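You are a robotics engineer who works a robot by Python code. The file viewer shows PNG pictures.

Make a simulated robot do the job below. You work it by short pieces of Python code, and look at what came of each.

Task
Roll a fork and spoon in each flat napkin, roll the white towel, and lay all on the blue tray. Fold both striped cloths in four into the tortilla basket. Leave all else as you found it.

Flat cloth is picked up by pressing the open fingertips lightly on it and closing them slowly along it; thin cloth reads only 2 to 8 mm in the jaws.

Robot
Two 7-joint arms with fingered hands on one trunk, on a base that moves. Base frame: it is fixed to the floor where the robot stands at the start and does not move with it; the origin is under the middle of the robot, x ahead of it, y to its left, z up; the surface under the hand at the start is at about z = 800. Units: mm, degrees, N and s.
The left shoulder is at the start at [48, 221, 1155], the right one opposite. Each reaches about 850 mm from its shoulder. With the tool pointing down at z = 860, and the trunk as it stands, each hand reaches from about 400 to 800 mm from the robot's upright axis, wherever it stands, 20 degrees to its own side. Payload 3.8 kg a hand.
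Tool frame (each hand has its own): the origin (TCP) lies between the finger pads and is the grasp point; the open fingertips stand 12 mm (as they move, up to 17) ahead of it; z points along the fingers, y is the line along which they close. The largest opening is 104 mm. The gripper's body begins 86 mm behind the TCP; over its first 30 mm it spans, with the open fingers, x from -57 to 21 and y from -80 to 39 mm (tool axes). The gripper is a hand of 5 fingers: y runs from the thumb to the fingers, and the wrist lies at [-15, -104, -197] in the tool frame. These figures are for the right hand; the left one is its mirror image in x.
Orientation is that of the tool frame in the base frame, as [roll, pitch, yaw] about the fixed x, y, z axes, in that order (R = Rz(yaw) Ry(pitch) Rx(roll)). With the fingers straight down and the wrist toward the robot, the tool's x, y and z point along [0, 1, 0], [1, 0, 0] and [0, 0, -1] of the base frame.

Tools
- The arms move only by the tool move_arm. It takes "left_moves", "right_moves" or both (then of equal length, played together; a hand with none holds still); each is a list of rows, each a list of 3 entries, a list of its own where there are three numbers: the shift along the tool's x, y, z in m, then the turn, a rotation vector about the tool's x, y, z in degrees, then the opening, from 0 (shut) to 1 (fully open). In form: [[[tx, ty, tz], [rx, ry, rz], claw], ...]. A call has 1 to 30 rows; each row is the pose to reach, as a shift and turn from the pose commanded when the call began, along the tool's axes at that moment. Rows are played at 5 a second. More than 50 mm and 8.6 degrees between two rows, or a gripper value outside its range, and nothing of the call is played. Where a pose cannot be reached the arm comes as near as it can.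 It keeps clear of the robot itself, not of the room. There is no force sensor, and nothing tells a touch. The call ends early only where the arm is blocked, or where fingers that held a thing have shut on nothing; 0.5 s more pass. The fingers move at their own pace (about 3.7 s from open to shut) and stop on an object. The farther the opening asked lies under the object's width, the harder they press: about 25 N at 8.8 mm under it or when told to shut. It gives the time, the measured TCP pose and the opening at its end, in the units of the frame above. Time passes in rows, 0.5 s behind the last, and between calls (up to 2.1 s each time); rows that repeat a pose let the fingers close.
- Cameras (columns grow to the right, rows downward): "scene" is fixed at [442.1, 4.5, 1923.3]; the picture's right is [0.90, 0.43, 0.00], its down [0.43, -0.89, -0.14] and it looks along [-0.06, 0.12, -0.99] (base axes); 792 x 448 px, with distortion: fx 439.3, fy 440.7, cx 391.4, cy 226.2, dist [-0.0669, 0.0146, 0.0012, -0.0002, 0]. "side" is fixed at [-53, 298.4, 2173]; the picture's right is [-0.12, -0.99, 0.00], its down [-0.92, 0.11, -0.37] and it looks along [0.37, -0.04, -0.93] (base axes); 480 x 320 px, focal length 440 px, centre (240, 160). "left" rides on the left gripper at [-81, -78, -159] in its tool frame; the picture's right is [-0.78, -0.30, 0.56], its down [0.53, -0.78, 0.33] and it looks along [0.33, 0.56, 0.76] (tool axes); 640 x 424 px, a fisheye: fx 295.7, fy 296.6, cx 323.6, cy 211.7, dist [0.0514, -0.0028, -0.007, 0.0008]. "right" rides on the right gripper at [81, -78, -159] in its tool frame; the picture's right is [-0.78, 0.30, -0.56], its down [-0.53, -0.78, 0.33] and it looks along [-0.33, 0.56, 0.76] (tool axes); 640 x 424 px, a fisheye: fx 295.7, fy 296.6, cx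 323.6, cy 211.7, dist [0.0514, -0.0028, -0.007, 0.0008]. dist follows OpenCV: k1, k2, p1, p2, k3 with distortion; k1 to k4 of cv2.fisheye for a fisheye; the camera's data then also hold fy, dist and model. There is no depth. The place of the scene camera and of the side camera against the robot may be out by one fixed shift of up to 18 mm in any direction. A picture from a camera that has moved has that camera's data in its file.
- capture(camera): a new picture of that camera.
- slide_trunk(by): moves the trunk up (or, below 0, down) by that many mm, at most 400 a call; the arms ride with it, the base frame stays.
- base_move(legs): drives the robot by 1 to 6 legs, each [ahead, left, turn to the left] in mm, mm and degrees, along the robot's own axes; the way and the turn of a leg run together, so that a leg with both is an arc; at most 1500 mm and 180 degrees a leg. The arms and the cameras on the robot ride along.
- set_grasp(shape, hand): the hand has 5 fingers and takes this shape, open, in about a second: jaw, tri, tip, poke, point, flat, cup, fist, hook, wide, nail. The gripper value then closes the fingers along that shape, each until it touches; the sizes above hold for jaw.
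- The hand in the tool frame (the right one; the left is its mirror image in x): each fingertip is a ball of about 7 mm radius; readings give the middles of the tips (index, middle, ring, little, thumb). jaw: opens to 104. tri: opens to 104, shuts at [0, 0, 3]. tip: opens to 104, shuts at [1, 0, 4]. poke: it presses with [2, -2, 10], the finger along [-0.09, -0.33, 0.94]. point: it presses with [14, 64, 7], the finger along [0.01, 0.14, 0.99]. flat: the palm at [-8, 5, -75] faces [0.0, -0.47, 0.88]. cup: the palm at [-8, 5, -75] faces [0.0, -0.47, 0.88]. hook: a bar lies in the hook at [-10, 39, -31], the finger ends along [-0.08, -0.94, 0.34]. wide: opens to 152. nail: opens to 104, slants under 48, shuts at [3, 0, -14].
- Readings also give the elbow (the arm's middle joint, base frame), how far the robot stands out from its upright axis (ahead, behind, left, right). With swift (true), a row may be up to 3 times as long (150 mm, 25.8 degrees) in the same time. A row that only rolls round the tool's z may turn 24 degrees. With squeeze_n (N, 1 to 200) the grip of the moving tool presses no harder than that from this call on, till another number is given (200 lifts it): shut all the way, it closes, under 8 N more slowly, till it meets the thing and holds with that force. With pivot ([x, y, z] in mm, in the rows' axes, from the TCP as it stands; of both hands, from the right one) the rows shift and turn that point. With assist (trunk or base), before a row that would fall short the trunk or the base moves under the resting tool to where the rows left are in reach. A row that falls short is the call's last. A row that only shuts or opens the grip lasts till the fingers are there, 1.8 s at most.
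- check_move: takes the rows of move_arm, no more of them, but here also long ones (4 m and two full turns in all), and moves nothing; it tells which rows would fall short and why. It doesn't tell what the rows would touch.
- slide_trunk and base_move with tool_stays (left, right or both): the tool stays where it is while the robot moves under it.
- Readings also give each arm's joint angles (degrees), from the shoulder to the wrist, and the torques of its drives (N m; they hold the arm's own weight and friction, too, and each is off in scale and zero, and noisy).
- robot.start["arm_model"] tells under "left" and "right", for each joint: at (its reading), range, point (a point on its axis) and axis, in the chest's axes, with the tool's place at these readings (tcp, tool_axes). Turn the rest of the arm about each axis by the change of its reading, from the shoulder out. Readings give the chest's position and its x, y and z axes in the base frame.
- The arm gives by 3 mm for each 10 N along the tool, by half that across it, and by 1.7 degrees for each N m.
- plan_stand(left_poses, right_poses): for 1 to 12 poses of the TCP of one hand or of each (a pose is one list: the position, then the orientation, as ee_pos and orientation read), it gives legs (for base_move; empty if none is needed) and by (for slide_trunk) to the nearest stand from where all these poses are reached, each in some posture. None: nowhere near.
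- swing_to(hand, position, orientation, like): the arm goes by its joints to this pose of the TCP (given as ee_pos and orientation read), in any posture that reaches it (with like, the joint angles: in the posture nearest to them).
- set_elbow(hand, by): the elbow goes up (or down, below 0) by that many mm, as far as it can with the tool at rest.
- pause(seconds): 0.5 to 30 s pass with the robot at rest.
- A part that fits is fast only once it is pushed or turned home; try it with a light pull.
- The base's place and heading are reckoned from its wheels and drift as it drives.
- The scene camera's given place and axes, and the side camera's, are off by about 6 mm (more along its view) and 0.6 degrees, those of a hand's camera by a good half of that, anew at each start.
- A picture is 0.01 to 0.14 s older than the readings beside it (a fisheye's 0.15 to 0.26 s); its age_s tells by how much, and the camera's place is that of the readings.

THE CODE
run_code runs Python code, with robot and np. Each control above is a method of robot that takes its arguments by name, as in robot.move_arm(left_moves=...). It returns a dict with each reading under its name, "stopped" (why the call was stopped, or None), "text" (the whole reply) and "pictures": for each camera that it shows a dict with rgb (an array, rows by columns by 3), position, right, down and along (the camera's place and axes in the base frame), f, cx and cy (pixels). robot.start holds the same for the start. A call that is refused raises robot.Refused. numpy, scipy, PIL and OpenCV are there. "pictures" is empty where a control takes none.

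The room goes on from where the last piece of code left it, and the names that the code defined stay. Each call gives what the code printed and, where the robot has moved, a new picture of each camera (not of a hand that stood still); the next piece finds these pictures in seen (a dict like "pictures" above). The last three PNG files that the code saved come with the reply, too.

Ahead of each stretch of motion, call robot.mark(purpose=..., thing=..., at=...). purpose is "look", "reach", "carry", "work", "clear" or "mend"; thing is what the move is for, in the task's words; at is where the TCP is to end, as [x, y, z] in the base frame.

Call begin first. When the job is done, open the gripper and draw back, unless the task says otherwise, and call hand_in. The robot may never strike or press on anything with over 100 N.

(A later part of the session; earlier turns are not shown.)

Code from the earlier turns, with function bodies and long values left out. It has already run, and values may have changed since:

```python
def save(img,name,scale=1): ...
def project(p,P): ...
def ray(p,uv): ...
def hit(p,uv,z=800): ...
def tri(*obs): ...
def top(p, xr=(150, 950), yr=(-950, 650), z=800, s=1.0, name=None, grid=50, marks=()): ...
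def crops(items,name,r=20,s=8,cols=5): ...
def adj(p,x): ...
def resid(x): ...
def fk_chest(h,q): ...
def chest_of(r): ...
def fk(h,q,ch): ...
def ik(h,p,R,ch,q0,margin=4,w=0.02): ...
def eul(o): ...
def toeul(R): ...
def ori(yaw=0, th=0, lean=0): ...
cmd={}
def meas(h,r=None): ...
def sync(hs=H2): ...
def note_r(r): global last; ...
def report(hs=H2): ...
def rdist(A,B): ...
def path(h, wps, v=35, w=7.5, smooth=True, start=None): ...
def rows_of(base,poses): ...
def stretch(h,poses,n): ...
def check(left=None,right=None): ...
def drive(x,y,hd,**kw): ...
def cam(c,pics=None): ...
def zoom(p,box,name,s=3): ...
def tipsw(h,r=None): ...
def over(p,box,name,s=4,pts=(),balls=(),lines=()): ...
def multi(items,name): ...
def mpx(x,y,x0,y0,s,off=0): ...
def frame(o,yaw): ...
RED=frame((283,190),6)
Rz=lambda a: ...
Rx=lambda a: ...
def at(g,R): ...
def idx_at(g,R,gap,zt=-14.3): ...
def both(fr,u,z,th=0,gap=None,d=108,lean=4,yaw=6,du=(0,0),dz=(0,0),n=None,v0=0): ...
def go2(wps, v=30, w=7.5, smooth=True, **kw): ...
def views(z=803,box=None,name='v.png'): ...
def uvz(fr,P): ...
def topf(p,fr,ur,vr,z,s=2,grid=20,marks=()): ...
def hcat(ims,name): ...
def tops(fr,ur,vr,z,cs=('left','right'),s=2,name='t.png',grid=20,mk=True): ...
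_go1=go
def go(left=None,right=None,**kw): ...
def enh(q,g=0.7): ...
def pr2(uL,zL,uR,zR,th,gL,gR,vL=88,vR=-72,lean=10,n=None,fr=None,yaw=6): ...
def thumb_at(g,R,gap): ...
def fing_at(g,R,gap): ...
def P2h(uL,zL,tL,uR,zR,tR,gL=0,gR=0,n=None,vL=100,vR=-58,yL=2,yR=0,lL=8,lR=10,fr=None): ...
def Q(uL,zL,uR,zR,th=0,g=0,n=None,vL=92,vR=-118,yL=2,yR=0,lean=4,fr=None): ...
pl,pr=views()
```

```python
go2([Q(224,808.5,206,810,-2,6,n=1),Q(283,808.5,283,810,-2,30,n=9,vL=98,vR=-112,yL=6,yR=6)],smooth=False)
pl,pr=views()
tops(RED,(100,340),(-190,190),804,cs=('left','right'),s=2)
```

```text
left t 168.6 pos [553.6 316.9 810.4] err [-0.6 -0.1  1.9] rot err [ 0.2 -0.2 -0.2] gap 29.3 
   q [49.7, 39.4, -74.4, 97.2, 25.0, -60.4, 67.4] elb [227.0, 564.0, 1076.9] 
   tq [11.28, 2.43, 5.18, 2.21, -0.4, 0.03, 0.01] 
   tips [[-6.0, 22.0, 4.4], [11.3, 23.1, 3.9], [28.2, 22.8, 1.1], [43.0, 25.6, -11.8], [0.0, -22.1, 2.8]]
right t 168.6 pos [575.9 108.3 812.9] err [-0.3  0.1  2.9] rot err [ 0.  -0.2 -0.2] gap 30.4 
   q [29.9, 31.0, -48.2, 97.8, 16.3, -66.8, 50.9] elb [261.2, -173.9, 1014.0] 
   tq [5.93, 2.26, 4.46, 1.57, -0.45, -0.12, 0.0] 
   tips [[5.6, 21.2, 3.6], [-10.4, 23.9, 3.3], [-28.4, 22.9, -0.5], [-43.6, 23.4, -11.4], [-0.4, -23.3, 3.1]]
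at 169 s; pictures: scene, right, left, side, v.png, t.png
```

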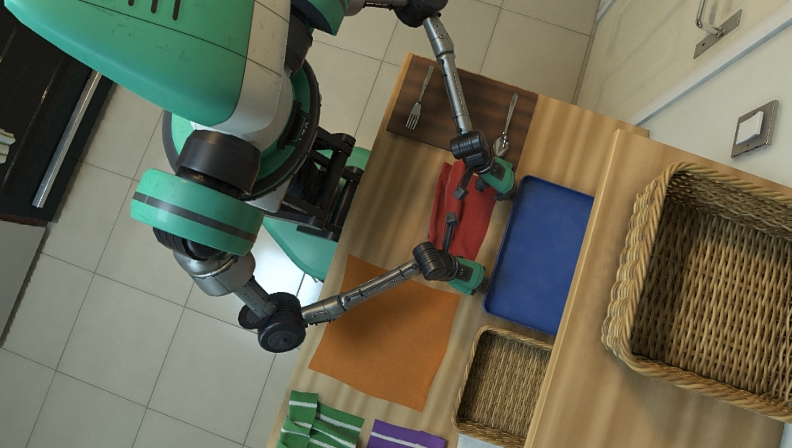

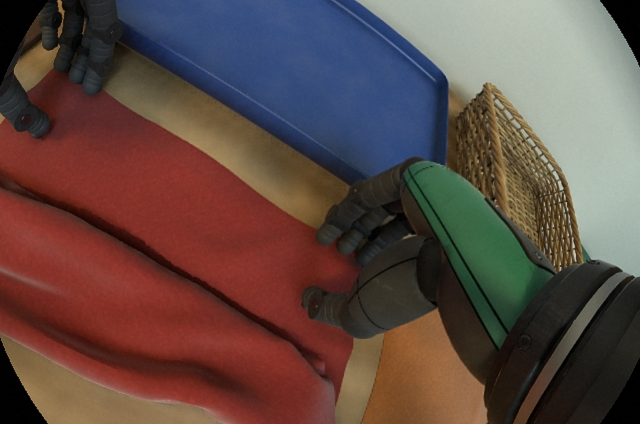

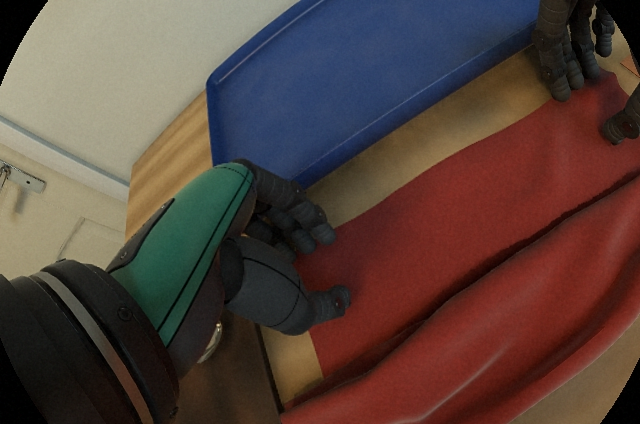

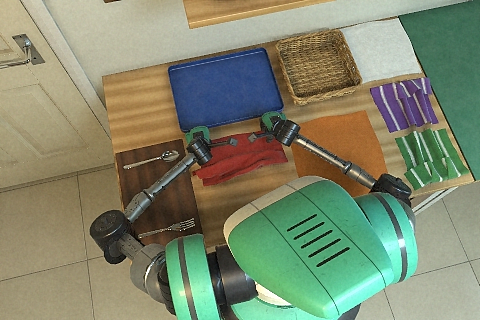

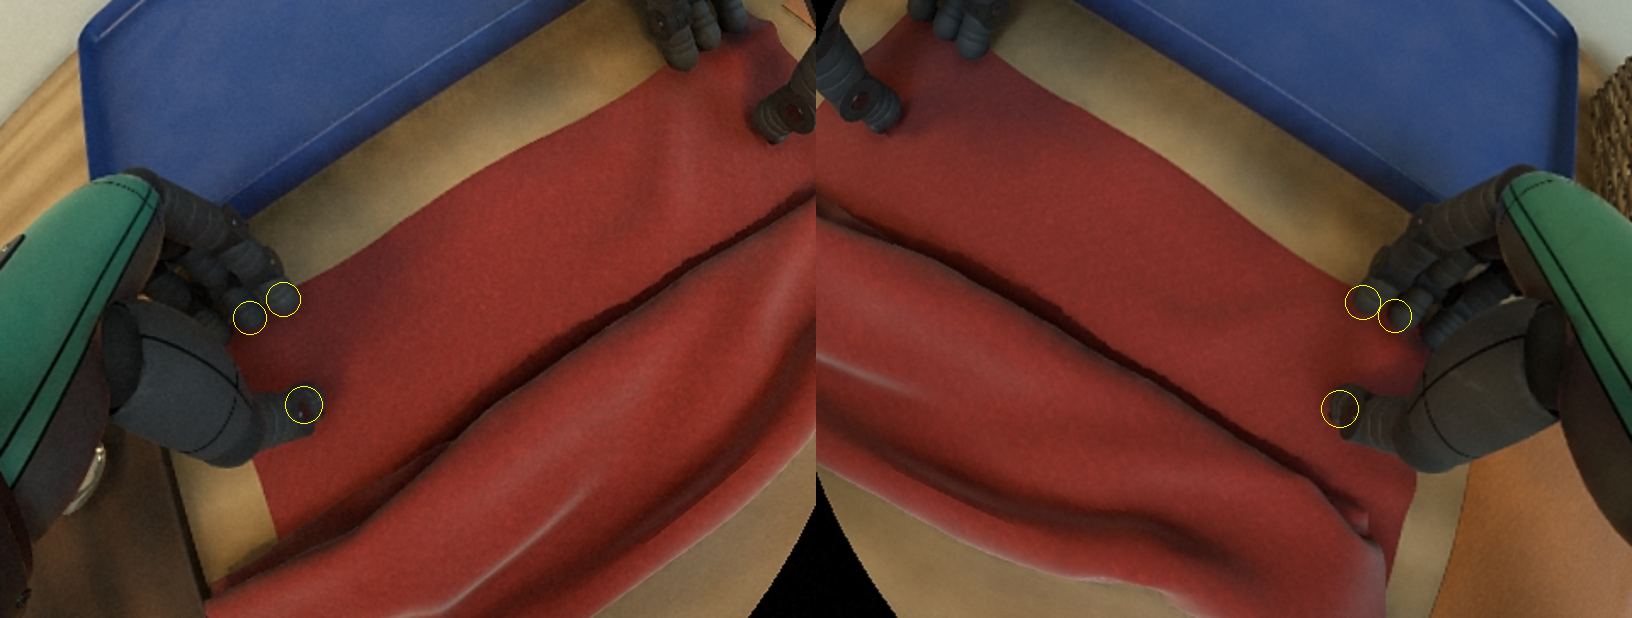

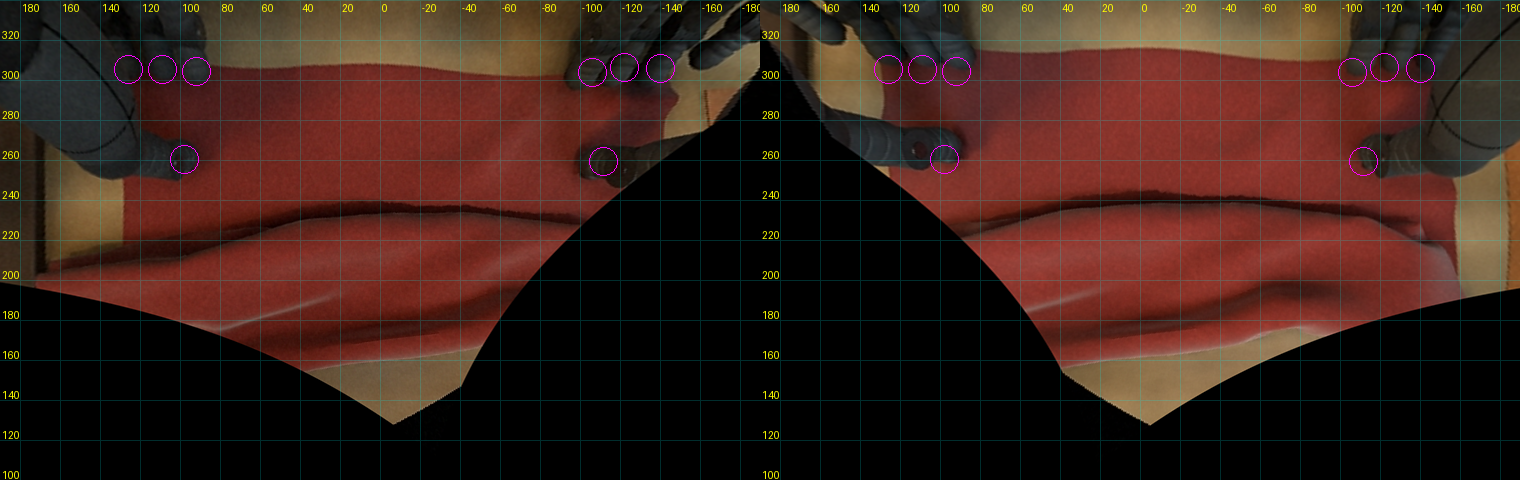

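```python
kw=dict(vL=98,vR=-112,yL=6,yR=6)
go2([Q(283,807,283,809,5,30,n=2,**kw),Q(297,807,297,809,6,0,n=8,**kw),Q(297,807,297,809,6,0,n=2,**kw)],smooth=False,squeeze_n=20)
pl,pr=views()
```

```text
left t 171.5 pos [569.8 318.4 810.4] err [ 1.7 -0.1  3.4] rot err [-0.1 -0.1 -0.2] gap 0.0 
   q [46.9, 39.7, -74.0, 97.6, 13.8, -56.3, 72.6] elb [219.2, 563.8, 1070.1] 
   tq [10.13, 2.44, 4.13, 2.33, 0.03, -0.28, -0.09] 
   tips [[-6.8, 5.7, 5.6], [11.0, 4.6, 3.6], [27.5, 0.3, -0.1], [42.6, 0.8, -12.1], [0.6, -2.5, 3.6]]
right t 171.5 pos [590.1 110.3 810.4] err [0.  0.6 1.4] rot err [ 0.2  0.  -0.2] gap 4.2 
   q [27.1, 31.3, -48.5, 98.2, 7.2, -59.9, 54.9] elb [250.1, -176.1, 1009.1] 
   tq [7.12, 2.59, 5.91, 2.97, -0.55, 0.09, 0.01] 
   tips [[5.5, 8.3, 3.7], [-11.4, 7.5, 2.2], [-28.4, 5.7, -0.3], [-42.8, 7.6, -12.7], [0.3, 3.7, -1.8]]
at 172 s; pictures: scene, right, left, side, v.png
```

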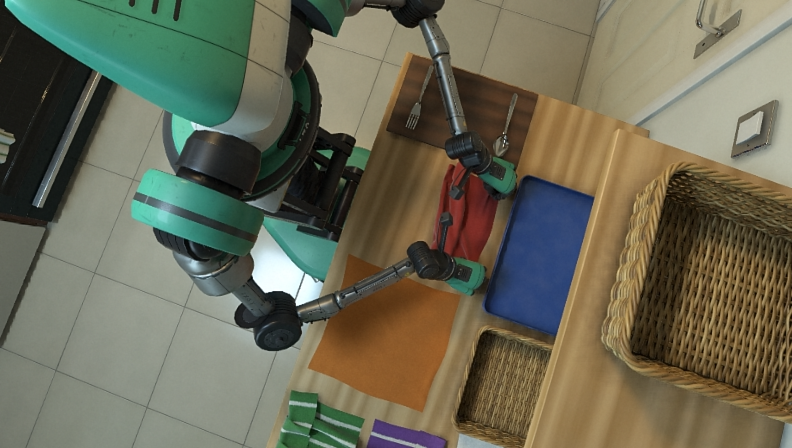

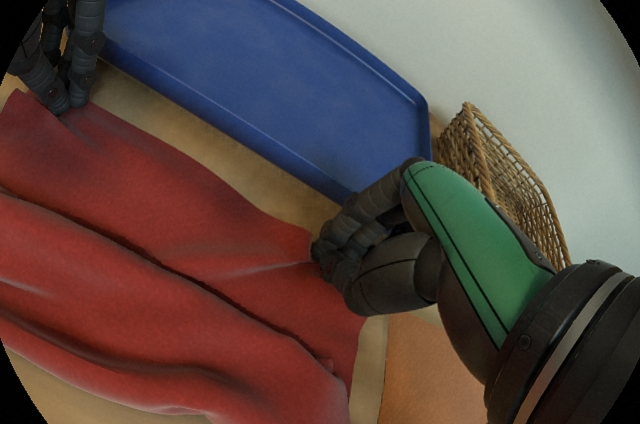

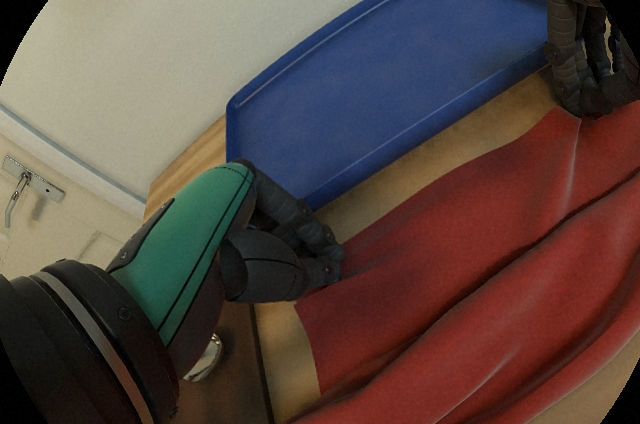

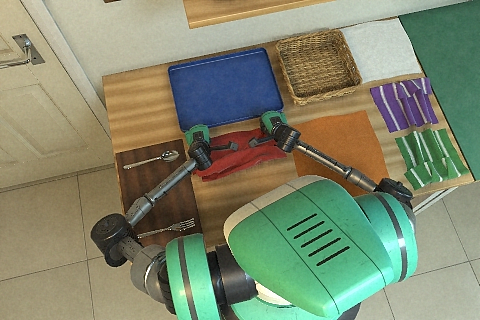

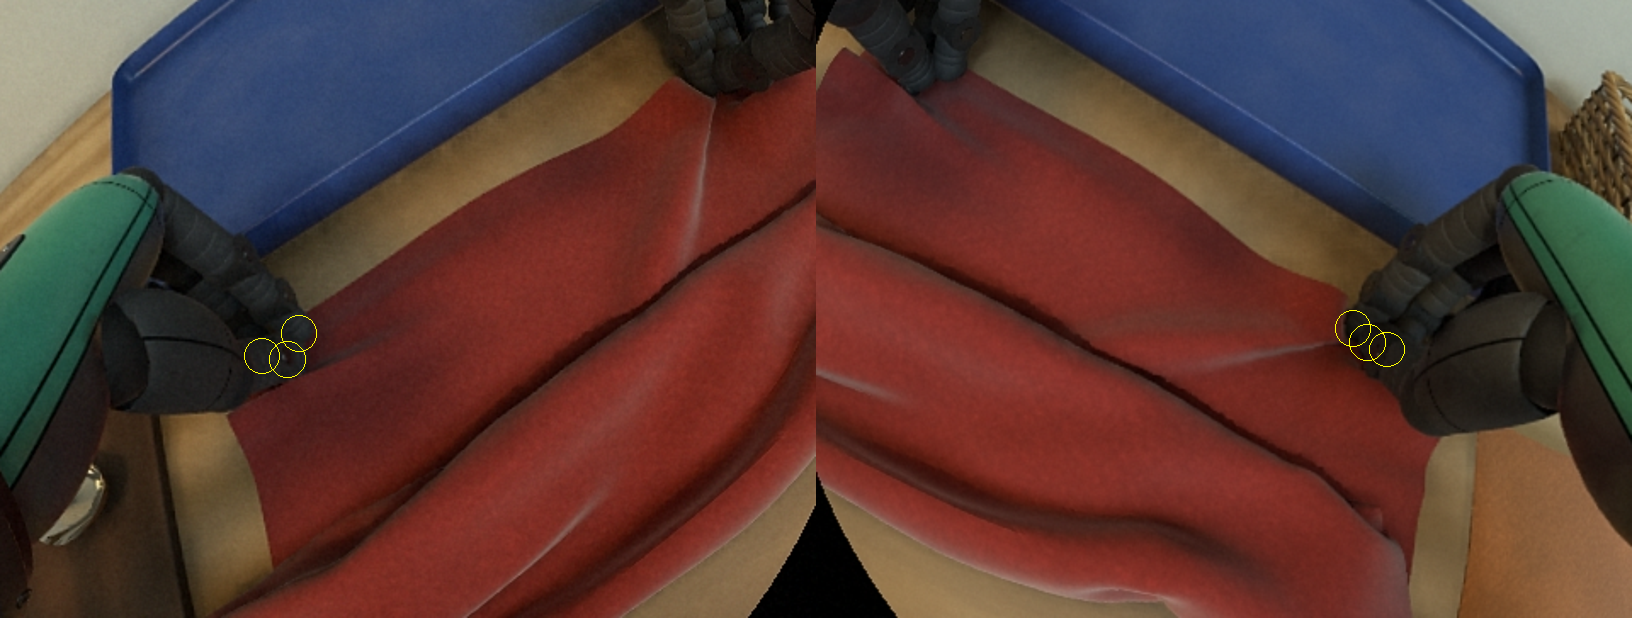

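```python
go2([Q(292,838,292,840,3,0,n=4,**kw)])
pl,pr=views()
```

```text
t: 174.3
left_ee_pos: [566.8, 317.6, 816.2]
left_orientation: [175.0, 4.0, 95.4]
left_finger_gap: 0.0
left_shape: jaw
left_fingertips: [[-8.2, 1.9, 3.0], [10.6, 2.7, 1.3], [27.5, 0.3, -0.1], [42.6, 0.8, -12.1], [1.4, 13.0, -1.7]]
left_joint angles: [47.5, 40.0, -73.7, 98.7, 15.8, -57.8, 71.6]
left_joint torques: [13.62, 2.39, 6.75, 3.23, -0.57, 0.31, -0.07]
left_elbow: [220.0, 566.0, 1071.8]
right_ee_pos: [588.4, 109.5, 817.8]
right_orientation: [174.9, -3.9, 96.2]
right_finger_gap: 0.8
right_shape: jaw
right_fingertips: [[5.4, 7.9, 3.0], [-11.2, 6.1, 2.1], [-27.7, 1.9, -0.3], [-43.3, 6.2, -11.6], [-0.9, 4.3, -2.0]]
right_joint angles: [27.7, 31.6, -48.2, 99.4, 8.7, -62.0, 54.0]
right_joint torques: [8.51, 1.18, 6.75, 3.34, -0.58, 0.06, -0.02]
right_elbow: [252.0, -177.0, 1011.1]
left joints allow a turn about the tool's z of: [40.0, -150.0]
right joints allow a turn about the tool's z of: [160.0, -160.0]
trunk travel left (down, up): [-312.0, 144.0]
robot x, y, heading: [60.5, 158.3, 6.2]
stands out: [560.0, 370.0, 460.0, 430.0]
chest position: [48.7, 157.6, 1241.5]
chest axes: [[0.9925, 0.1085, -0.0561], [-0.1087, 0.9941, 0.0], [0.0558, 0.0061, 0.9984]]
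stopped in row 2 (left hand): the held thing left the tool; the commanded pose is now the measured one
STOPPED stopped in row 2 (left hand): the held thing left the tool; the commanded pose is now the measured one
left t 174.3 pos [566.8 317.6 816.2] err [  3.6  -0.4 -21.8] rot err [ 0.2 -2.  -0.3] gap 0.0 
   q [47.5, 40.0, -73.7, 98.7, 15.8, -57.8, 71.6] elb [220.0, 566.0, 1071.8] 
   tq [13.62, 2.39, 6.75, 3.23, -0.57, 0.31, -0.07] 
   tips [[-8.2, 1.9, 3.0], [10.6, 2.7, 1.3], [27.5, 0.3, -0.1], [42.6, 0.8, -12.1], [1.4, 13.0, -1.7]]
right t 174.3 pos [588.4 109.5 817.8] err [  3.3   0.4 -22.2] rot err [ 0.1 -2.1 -0.2] gap 0.8 
   q [27.7, 31.6, -48.2, 99.4, 8.7, -62.0, 54.0] elb [252.0, -177.0, 1011.1] 
   tq [8.51, 1.18, 6.75, 3.34, -0.58, 0.06, -0.02] 
   tips [[5.4, 7.9, 3.0], [-11.2, 6.1, 2.1], [-27.7, 1.9, -0.3], [-43.3, 6.2, -11.6], [-0.9, 4.3, -2.0]]
Traceback (most recent call last):
  File "code33", line 12, in go2
    return go(path('left',W[0],v,w,smooth),path('right',W[1],v,w,smooth),**kw)
  File "code39", line 10, in go
    return _go1(E.get('left'),E.get('right'),**kw)
  File "code11", line 10, in go
    r=_go(left,right,quiet=quiet,**kw)
  File "code7", line 61, in go
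    print(r['text']); report(list(D)); sync(list(D)); raise RuntimeError('stopped: '+str(r['stopped']))
                                                      ^^^^^^^^^^^^^^^^^^^^^^^^^^^^^^^^^^^^^^^^^^^^^^^^^
RuntimeError: stopped: stopped in row 2 (left hand): the held thing left the tool; the commanded pose is now the measured one
at 174 s; pictures: scene, right, left, side
```

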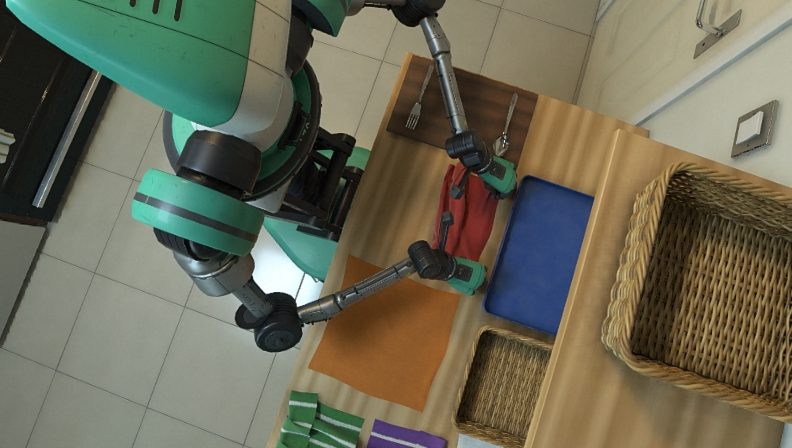

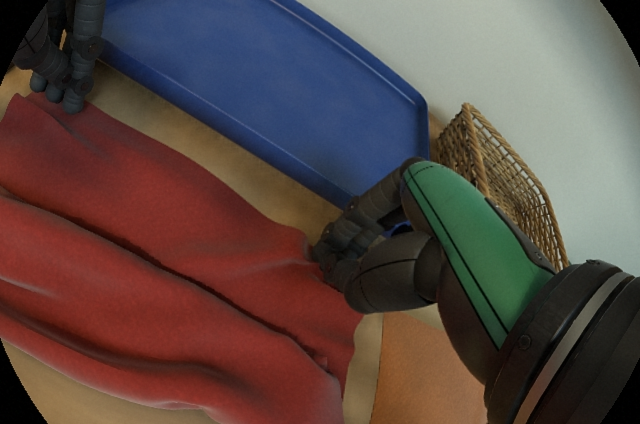

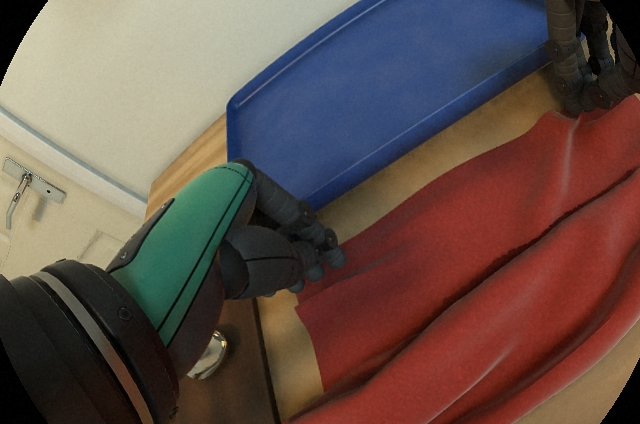

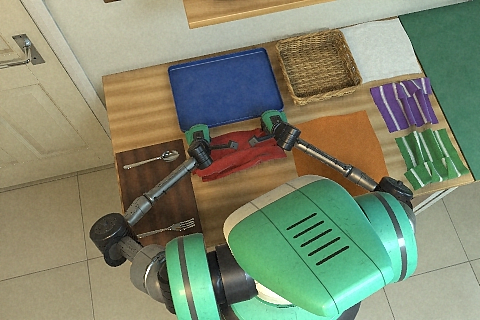

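```python
pl,pr=cam('left'),cam('right')
multi([(enh(pl),(500,50,640,180),5),(enh(pr),(250,190,410,350),4.5)],'m.png')
tops(RED,(140,360),(-190,190),804,cs=('left','right'),s=2)
```

```text
at 175 s; pictures: m.png, t.png
```

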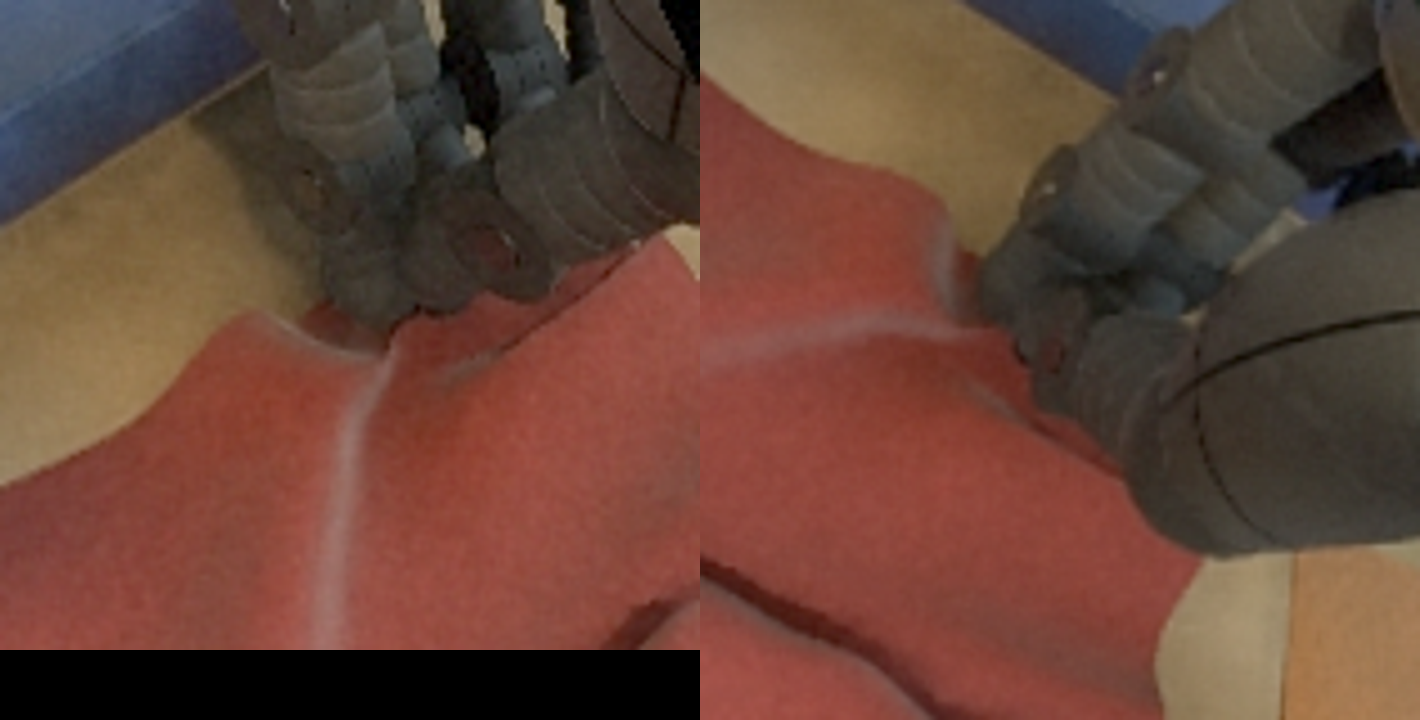

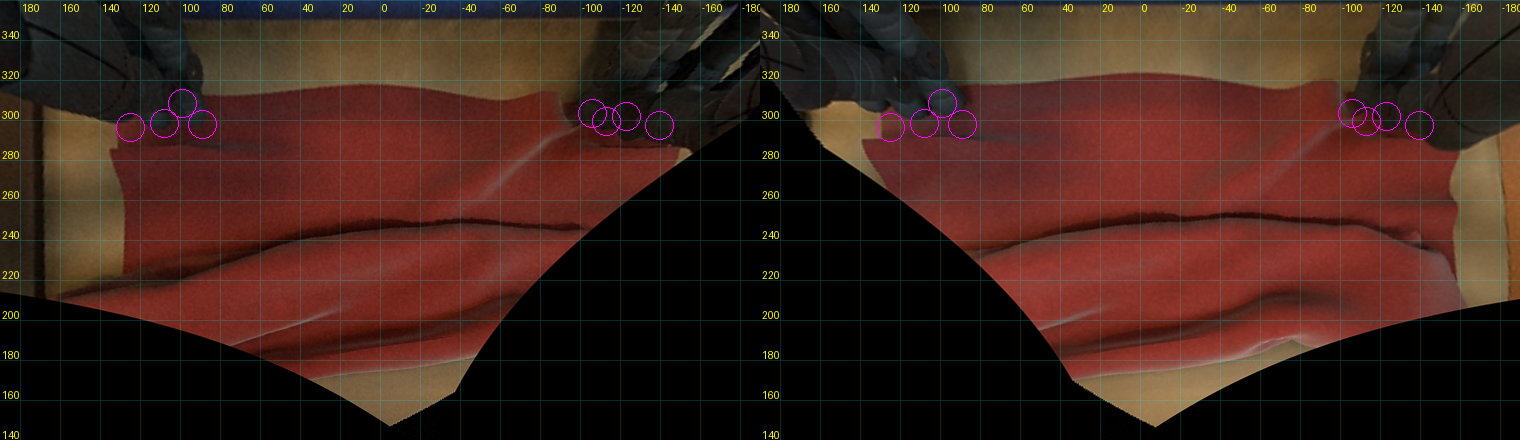

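```python
cmd['left'][2]=0; cmd['right'][2]=0
RLp=ori(6,2.5,4)
go(path('left',[(RED(286,96,818),RLp,20,4),(RED(282,96,816),RLp,34,3),(RED(282,96,806),RLp,34,3)],smooth=False))
go(path('left',[(RED(297,96,806),ori(6,3.5,4),0,9),(None,None,0,2)],smooth=False),squeeze_n=20)
pl,pr=cam('left'),cam('right')
multi([(enh(pl),(230,200,400,350),4.5),(enh(pr),(0,30,170,180),4.5)],'m.png')
```

```text
left t 177.4 pos [553.5 315.1 810.7] err [0.1 0.1 4.7] rot err [-0.   0.  -0.3] gap 32.3 
   q [47.0, 40.2, -73.6, 99.4, 18.0, -59.1, 70.6] elb [218.0, 566.1, 1071.0] 
   tq [10.1, 2.75, 3.98, 2.12, -0.12, -0.05, -0.1] 
   tips [[-7.0, 23.6, 4.1], [11.1, 24.3, 3.5], [27.6, 25.5, -0.6], [42.0, 26.3, -12.1], [0.9, -25.4, 2.6]]
left t 180.1 pos [567.6 315.6 808.1] err [-0.7 -0.9  2.1] rot err [-0.3  0.1  0.1] gap 3.4 
   q [47.2, 38.6, -73.2, 96.5, 17.4, -57.6, 70.4] elb [222.9, 560.1, 1067.8] 
   tq [11.57, 3.02, 5.18, 2.17, -0.4, -0.14, -0.09] 
   tips [[-4.4, 8.2, 3.4], [10.9, 5.3, 1.5], [28.0, 3.9, -0.3], [43.2, 7.1, -12.3], [0.1, 3.5, -1.8]]
at 180 s; pictures: scene, left, side, m.png
```

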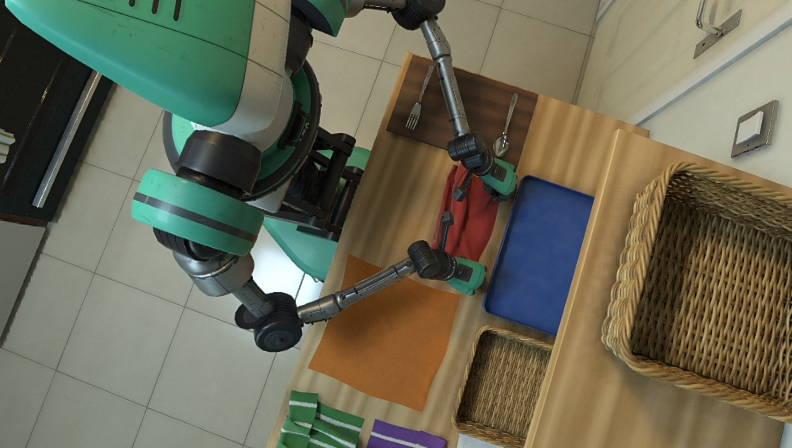

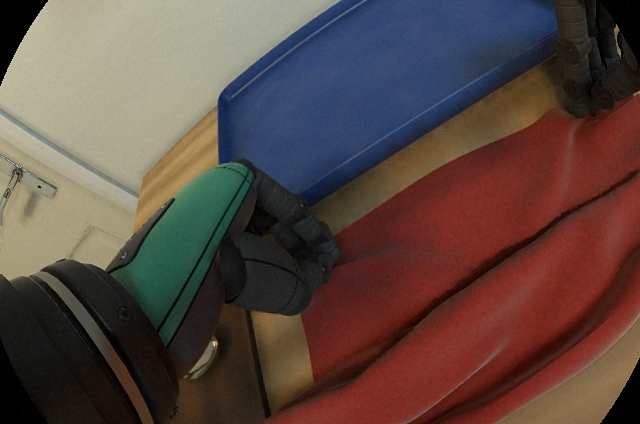

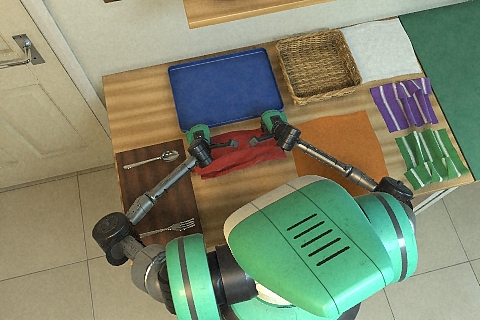

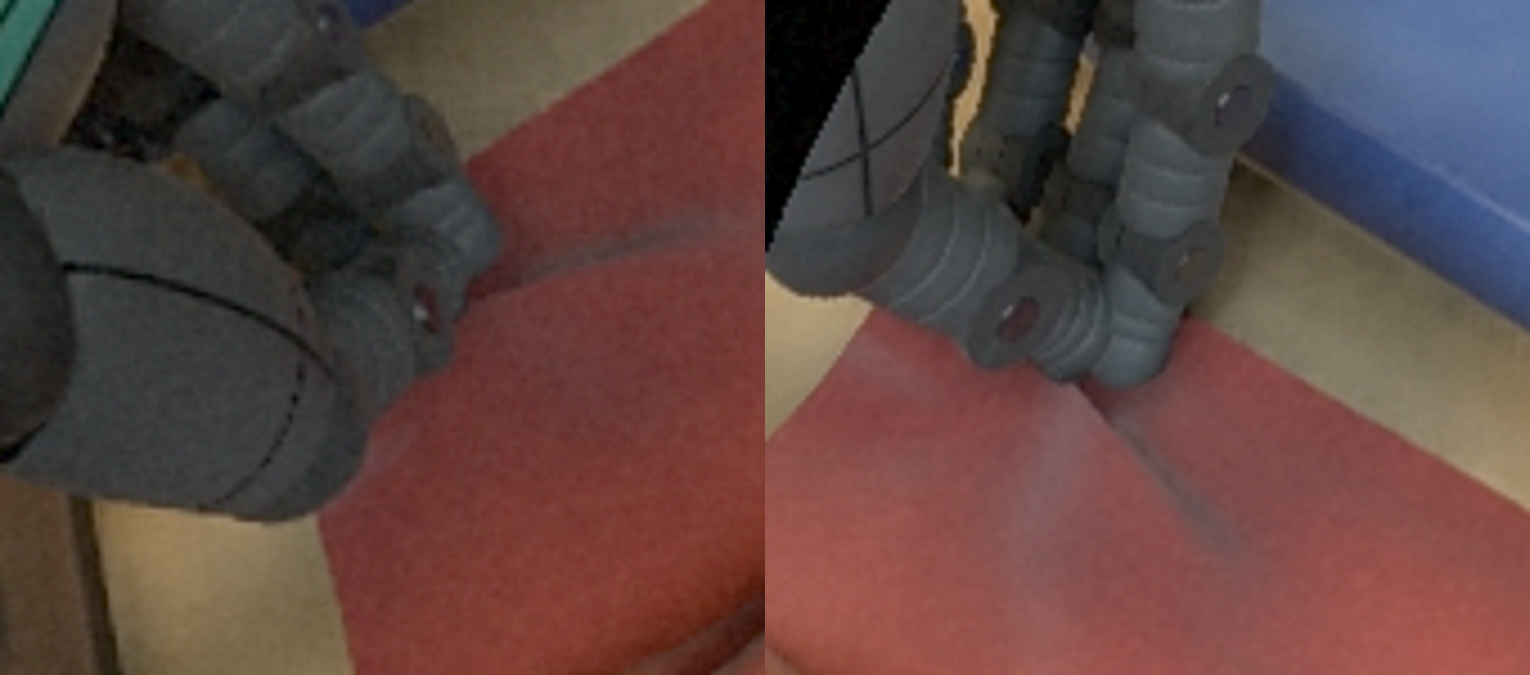

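```python
import inspect
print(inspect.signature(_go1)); 
import types
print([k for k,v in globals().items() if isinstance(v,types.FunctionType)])
report()
ps=cam('scene'); pd=cam('side')
save(ps['rgb'],'s.png',2)
views()
tops(RED,(-60,380),(-260,260),803,cs=('scene','side'),s=1.5,name='t.png',grid=50)
```

```text
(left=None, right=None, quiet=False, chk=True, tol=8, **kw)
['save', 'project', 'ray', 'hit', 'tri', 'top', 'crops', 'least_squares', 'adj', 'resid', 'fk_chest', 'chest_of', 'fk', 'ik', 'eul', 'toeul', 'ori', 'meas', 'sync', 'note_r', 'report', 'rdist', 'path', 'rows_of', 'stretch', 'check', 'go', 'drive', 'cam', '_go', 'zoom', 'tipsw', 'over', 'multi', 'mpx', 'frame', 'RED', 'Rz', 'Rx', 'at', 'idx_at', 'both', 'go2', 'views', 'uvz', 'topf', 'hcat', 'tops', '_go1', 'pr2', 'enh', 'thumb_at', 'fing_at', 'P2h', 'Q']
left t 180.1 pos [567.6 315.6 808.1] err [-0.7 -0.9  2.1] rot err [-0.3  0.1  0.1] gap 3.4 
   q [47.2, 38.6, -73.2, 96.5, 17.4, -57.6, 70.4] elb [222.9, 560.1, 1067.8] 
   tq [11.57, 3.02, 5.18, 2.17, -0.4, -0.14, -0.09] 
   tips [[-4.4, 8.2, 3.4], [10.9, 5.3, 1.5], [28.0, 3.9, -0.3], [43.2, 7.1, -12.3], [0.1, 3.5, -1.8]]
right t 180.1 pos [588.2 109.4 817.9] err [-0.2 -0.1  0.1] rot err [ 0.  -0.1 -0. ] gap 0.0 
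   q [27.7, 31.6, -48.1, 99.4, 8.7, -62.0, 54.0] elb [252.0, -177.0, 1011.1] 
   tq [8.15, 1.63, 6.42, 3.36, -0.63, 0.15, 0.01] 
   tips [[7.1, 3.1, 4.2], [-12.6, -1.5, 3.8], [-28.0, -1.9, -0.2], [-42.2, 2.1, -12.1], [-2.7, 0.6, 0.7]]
at 184 s; pictures: s.png, v.png, t.png
```

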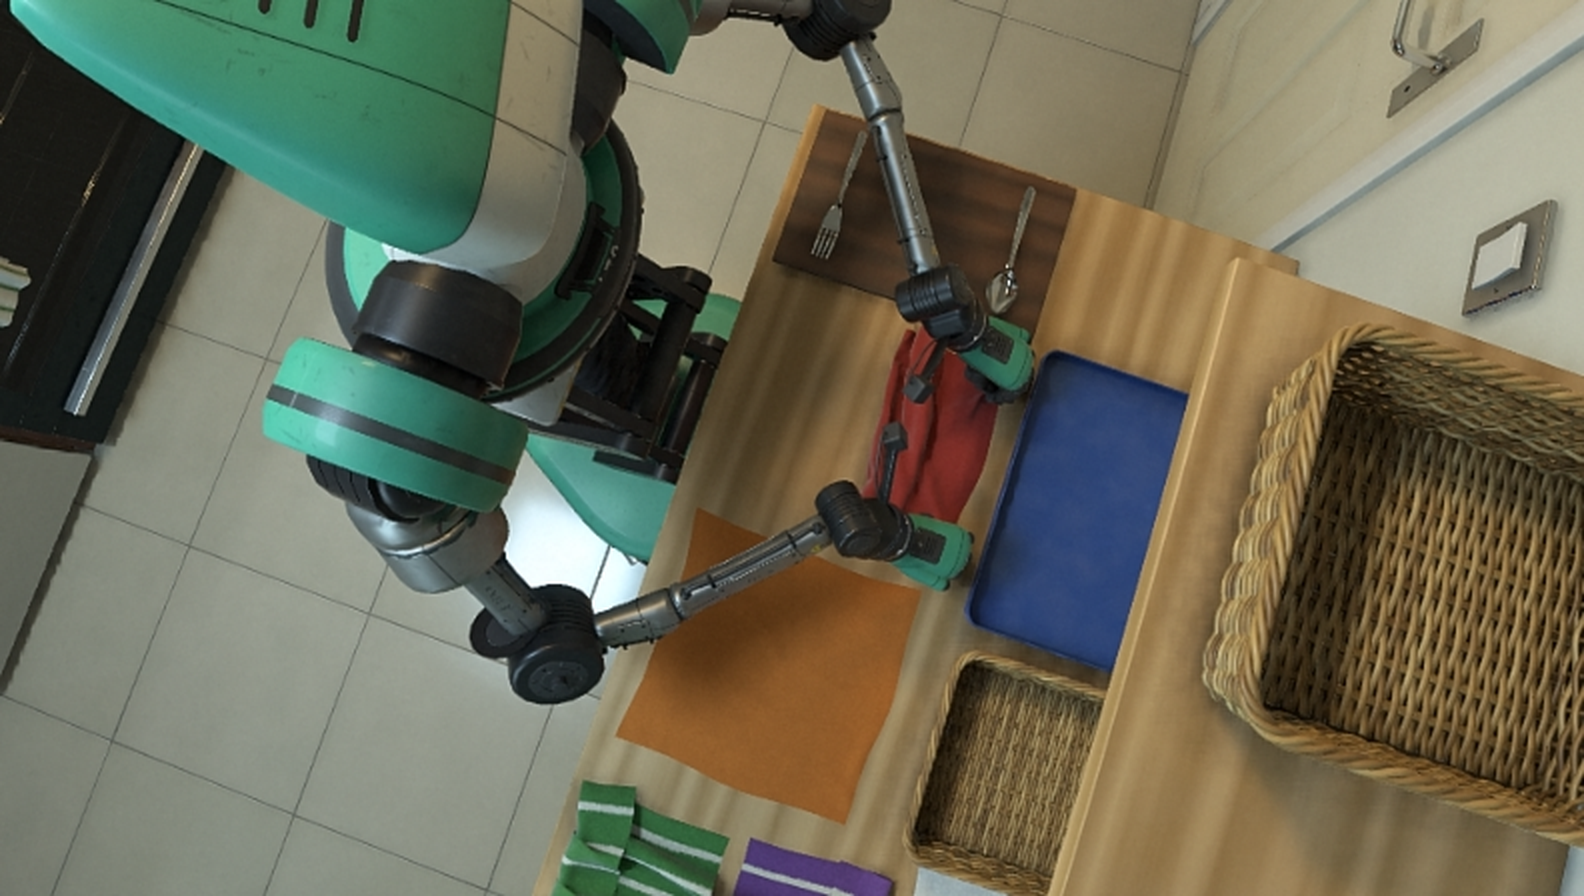

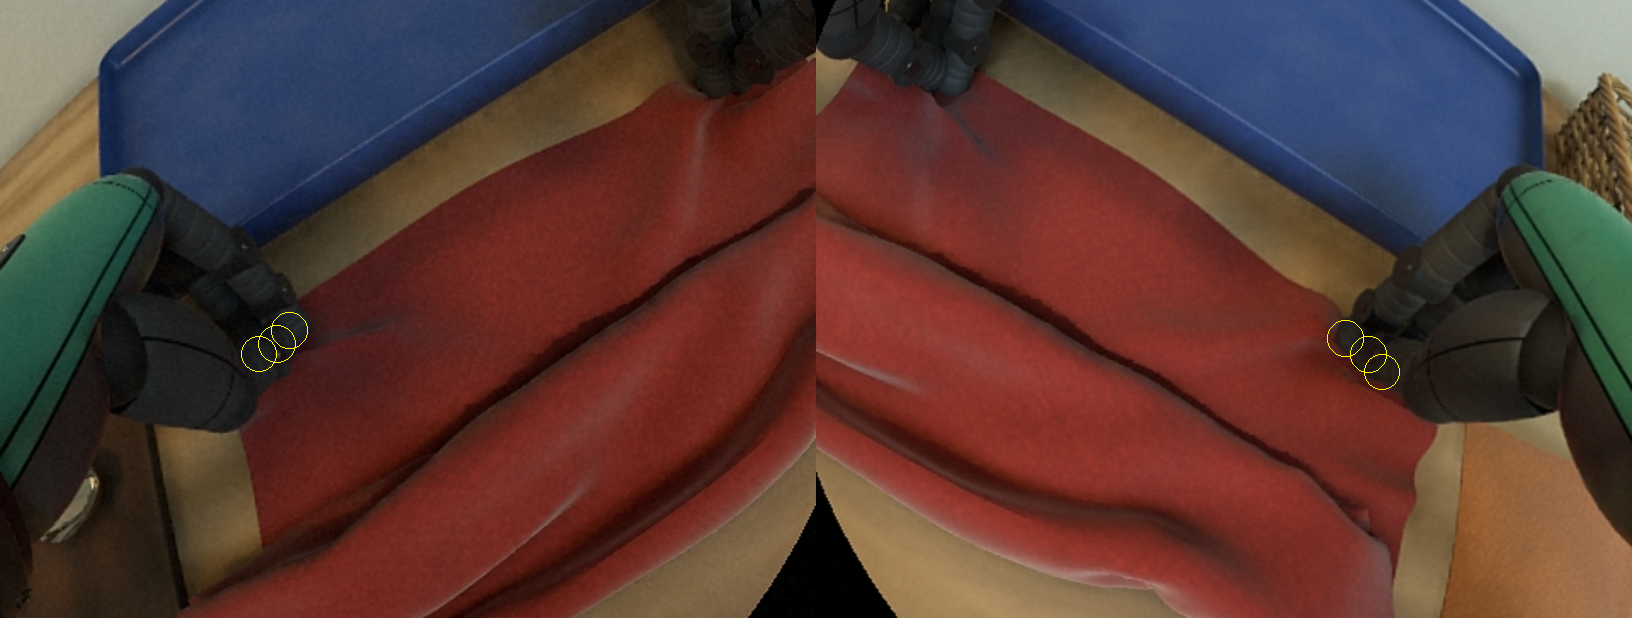

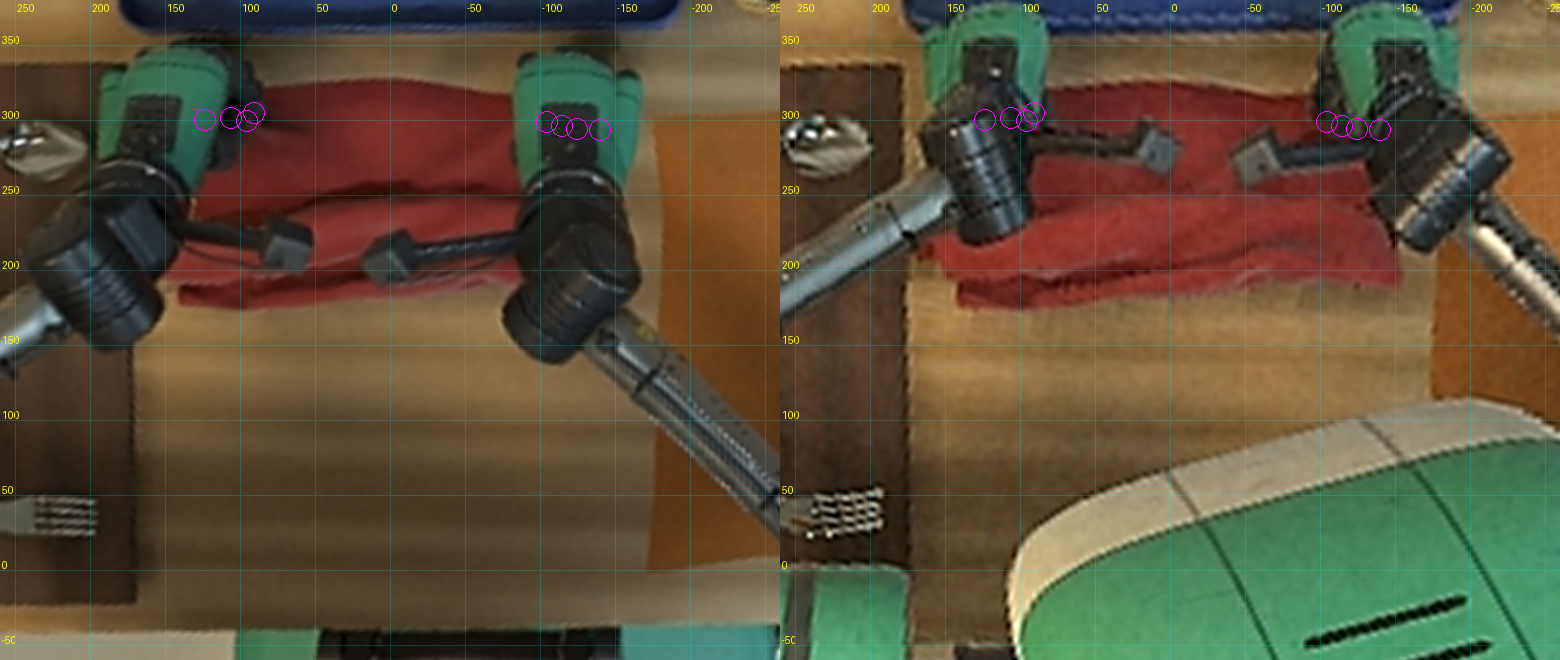

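```python
robot.mark(purpose='mend',thing='red napkin',at=list(RED(285,0,845)))
try:
    go2([[(RED(292,96,822),ori(6,4,4),0,2),(RED(292,-112,826),ori(6,5,-4),0,2)],[(RED(282,96,845),ori(6,4,4),0,2),(RED(282,-112,845),ori(6,5,-4),0,2)]])
except Exception as e: print('EXC',e)
views()
```

```text
t: 185.5
left_ee_pos: [553.0, 315.6, 844.5]
left_orientation: [176.1, 4.1, 95.9]
left_finger_gap: 0.0
left_shape: jaw
left_fingertips: [[-6.0, 5.9, 3.7], [10.6, 4.0, 4.3], [28.6, 2.5, 0.1], [43.4, 5.6, -12.2], [-0.3, -3.9, 2.1]]
left_joint angles: [47.7, 42.1, -71.4, 104.9, 18.6, -63.1, 70.5]
left_joint torques: [13.09, 1.81, 6.72, 3.11, -0.59, 0.27, -0.07]
left_elbow: [216.3, 574.9, 1078.0]
right_ee_pos: [574.5, 107.9, 845.2]
right_orientation: [174.8, -3.9, 96.2]
right_finger_gap: 0.0
right_shape: jaw
right_fingertips: [[7.1, 5.5, 5.6], [-12.5, 2.7, 3.8], [-27.6, 2.5, 0.5], [-41.5, 6.2, -12.3], [-1.2, -3.7, 1.9]]
right_joint angles: [27.0, 33.6, -46.9, 106.0, 9.8, -66.7, 54.1]
right_joint torques: [8.18, 2.17, 6.7, 2.96, -0.59, 0.08, -0.04]
right_elbow: [248.8, -187.1, 1013.9]
left joints allow a turn about the tool's z of: [50.0, -130.0]
right joints allow a turn about the tool's z of: [100.0, -210.0]
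trunk travel left (down, up): [-313.0, 144.0]
robot x, y, heading: [60.5, 158.3, 6.2]
stands out: [550.0, 370.0, 470.0, 440.0]
chest position: [48.5, 157.6, 1241.6]
chest axes: [[0.9925, 0.1085, -0.0559], [-0.1087, 0.9941, 0.0], [0.0556, 0.0061, 0.9984]]
stopped in row 4 (left hand): the held thing left the tool; the commanded pose is now the measured one
STOPPED stopped in row 4 (left hand): the held thing left the tool; the commanded pose is now the measured one
left t 185.5 pos [553.  315.6 844.5] err [-0.4  0.6 -0.5] rot err [-0.1  0.1  0.2] gap 0.0 
   q [47.7, 42.1, -71.4, 104.9, 18.6, -63.1, 70.5] elb [216.3, 574.9, 1078.0] 
   tq [13.09, 1.81, 6.72, 3.11, -0.59, 0.27, -0.07] 
   tips [[-6.0, 5.9, 3.7], [10.6, 4.0, 4.3], [28.6, 2.5, 0.1], [43.4, 5.6, -12.2], [-0.3, -3.9, 2.1]]
right t 185.5 pos [574.5 107.9 845.2] err [-0.7 -0.2  0.2] rot err [-0.1 -0.2 -0.2] gap 0.0 
   q [27.0, 33.6, -46.9, 106.0, 9.8, -66.7, 54.1] elb [248.8, -187.1, 1013.9] 
   tq [8.18, 2.17, 6.7, 2.96, -0.59, 0.08, -0.04] 
   tips [[7.1, 5.5, 5.6], [-12.5, 2.7, 3.8], [-27.6, 2.5, 0.5], [-41.5, 6.2, -12.3], [-1.2, -3.7, 1.9]]
EXC stopped: stopped in row 4 (left hand): the held thing left the tool; the commanded pose is now the measured one
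at 186 s; pictures: scene, right, left, side, v.png
```

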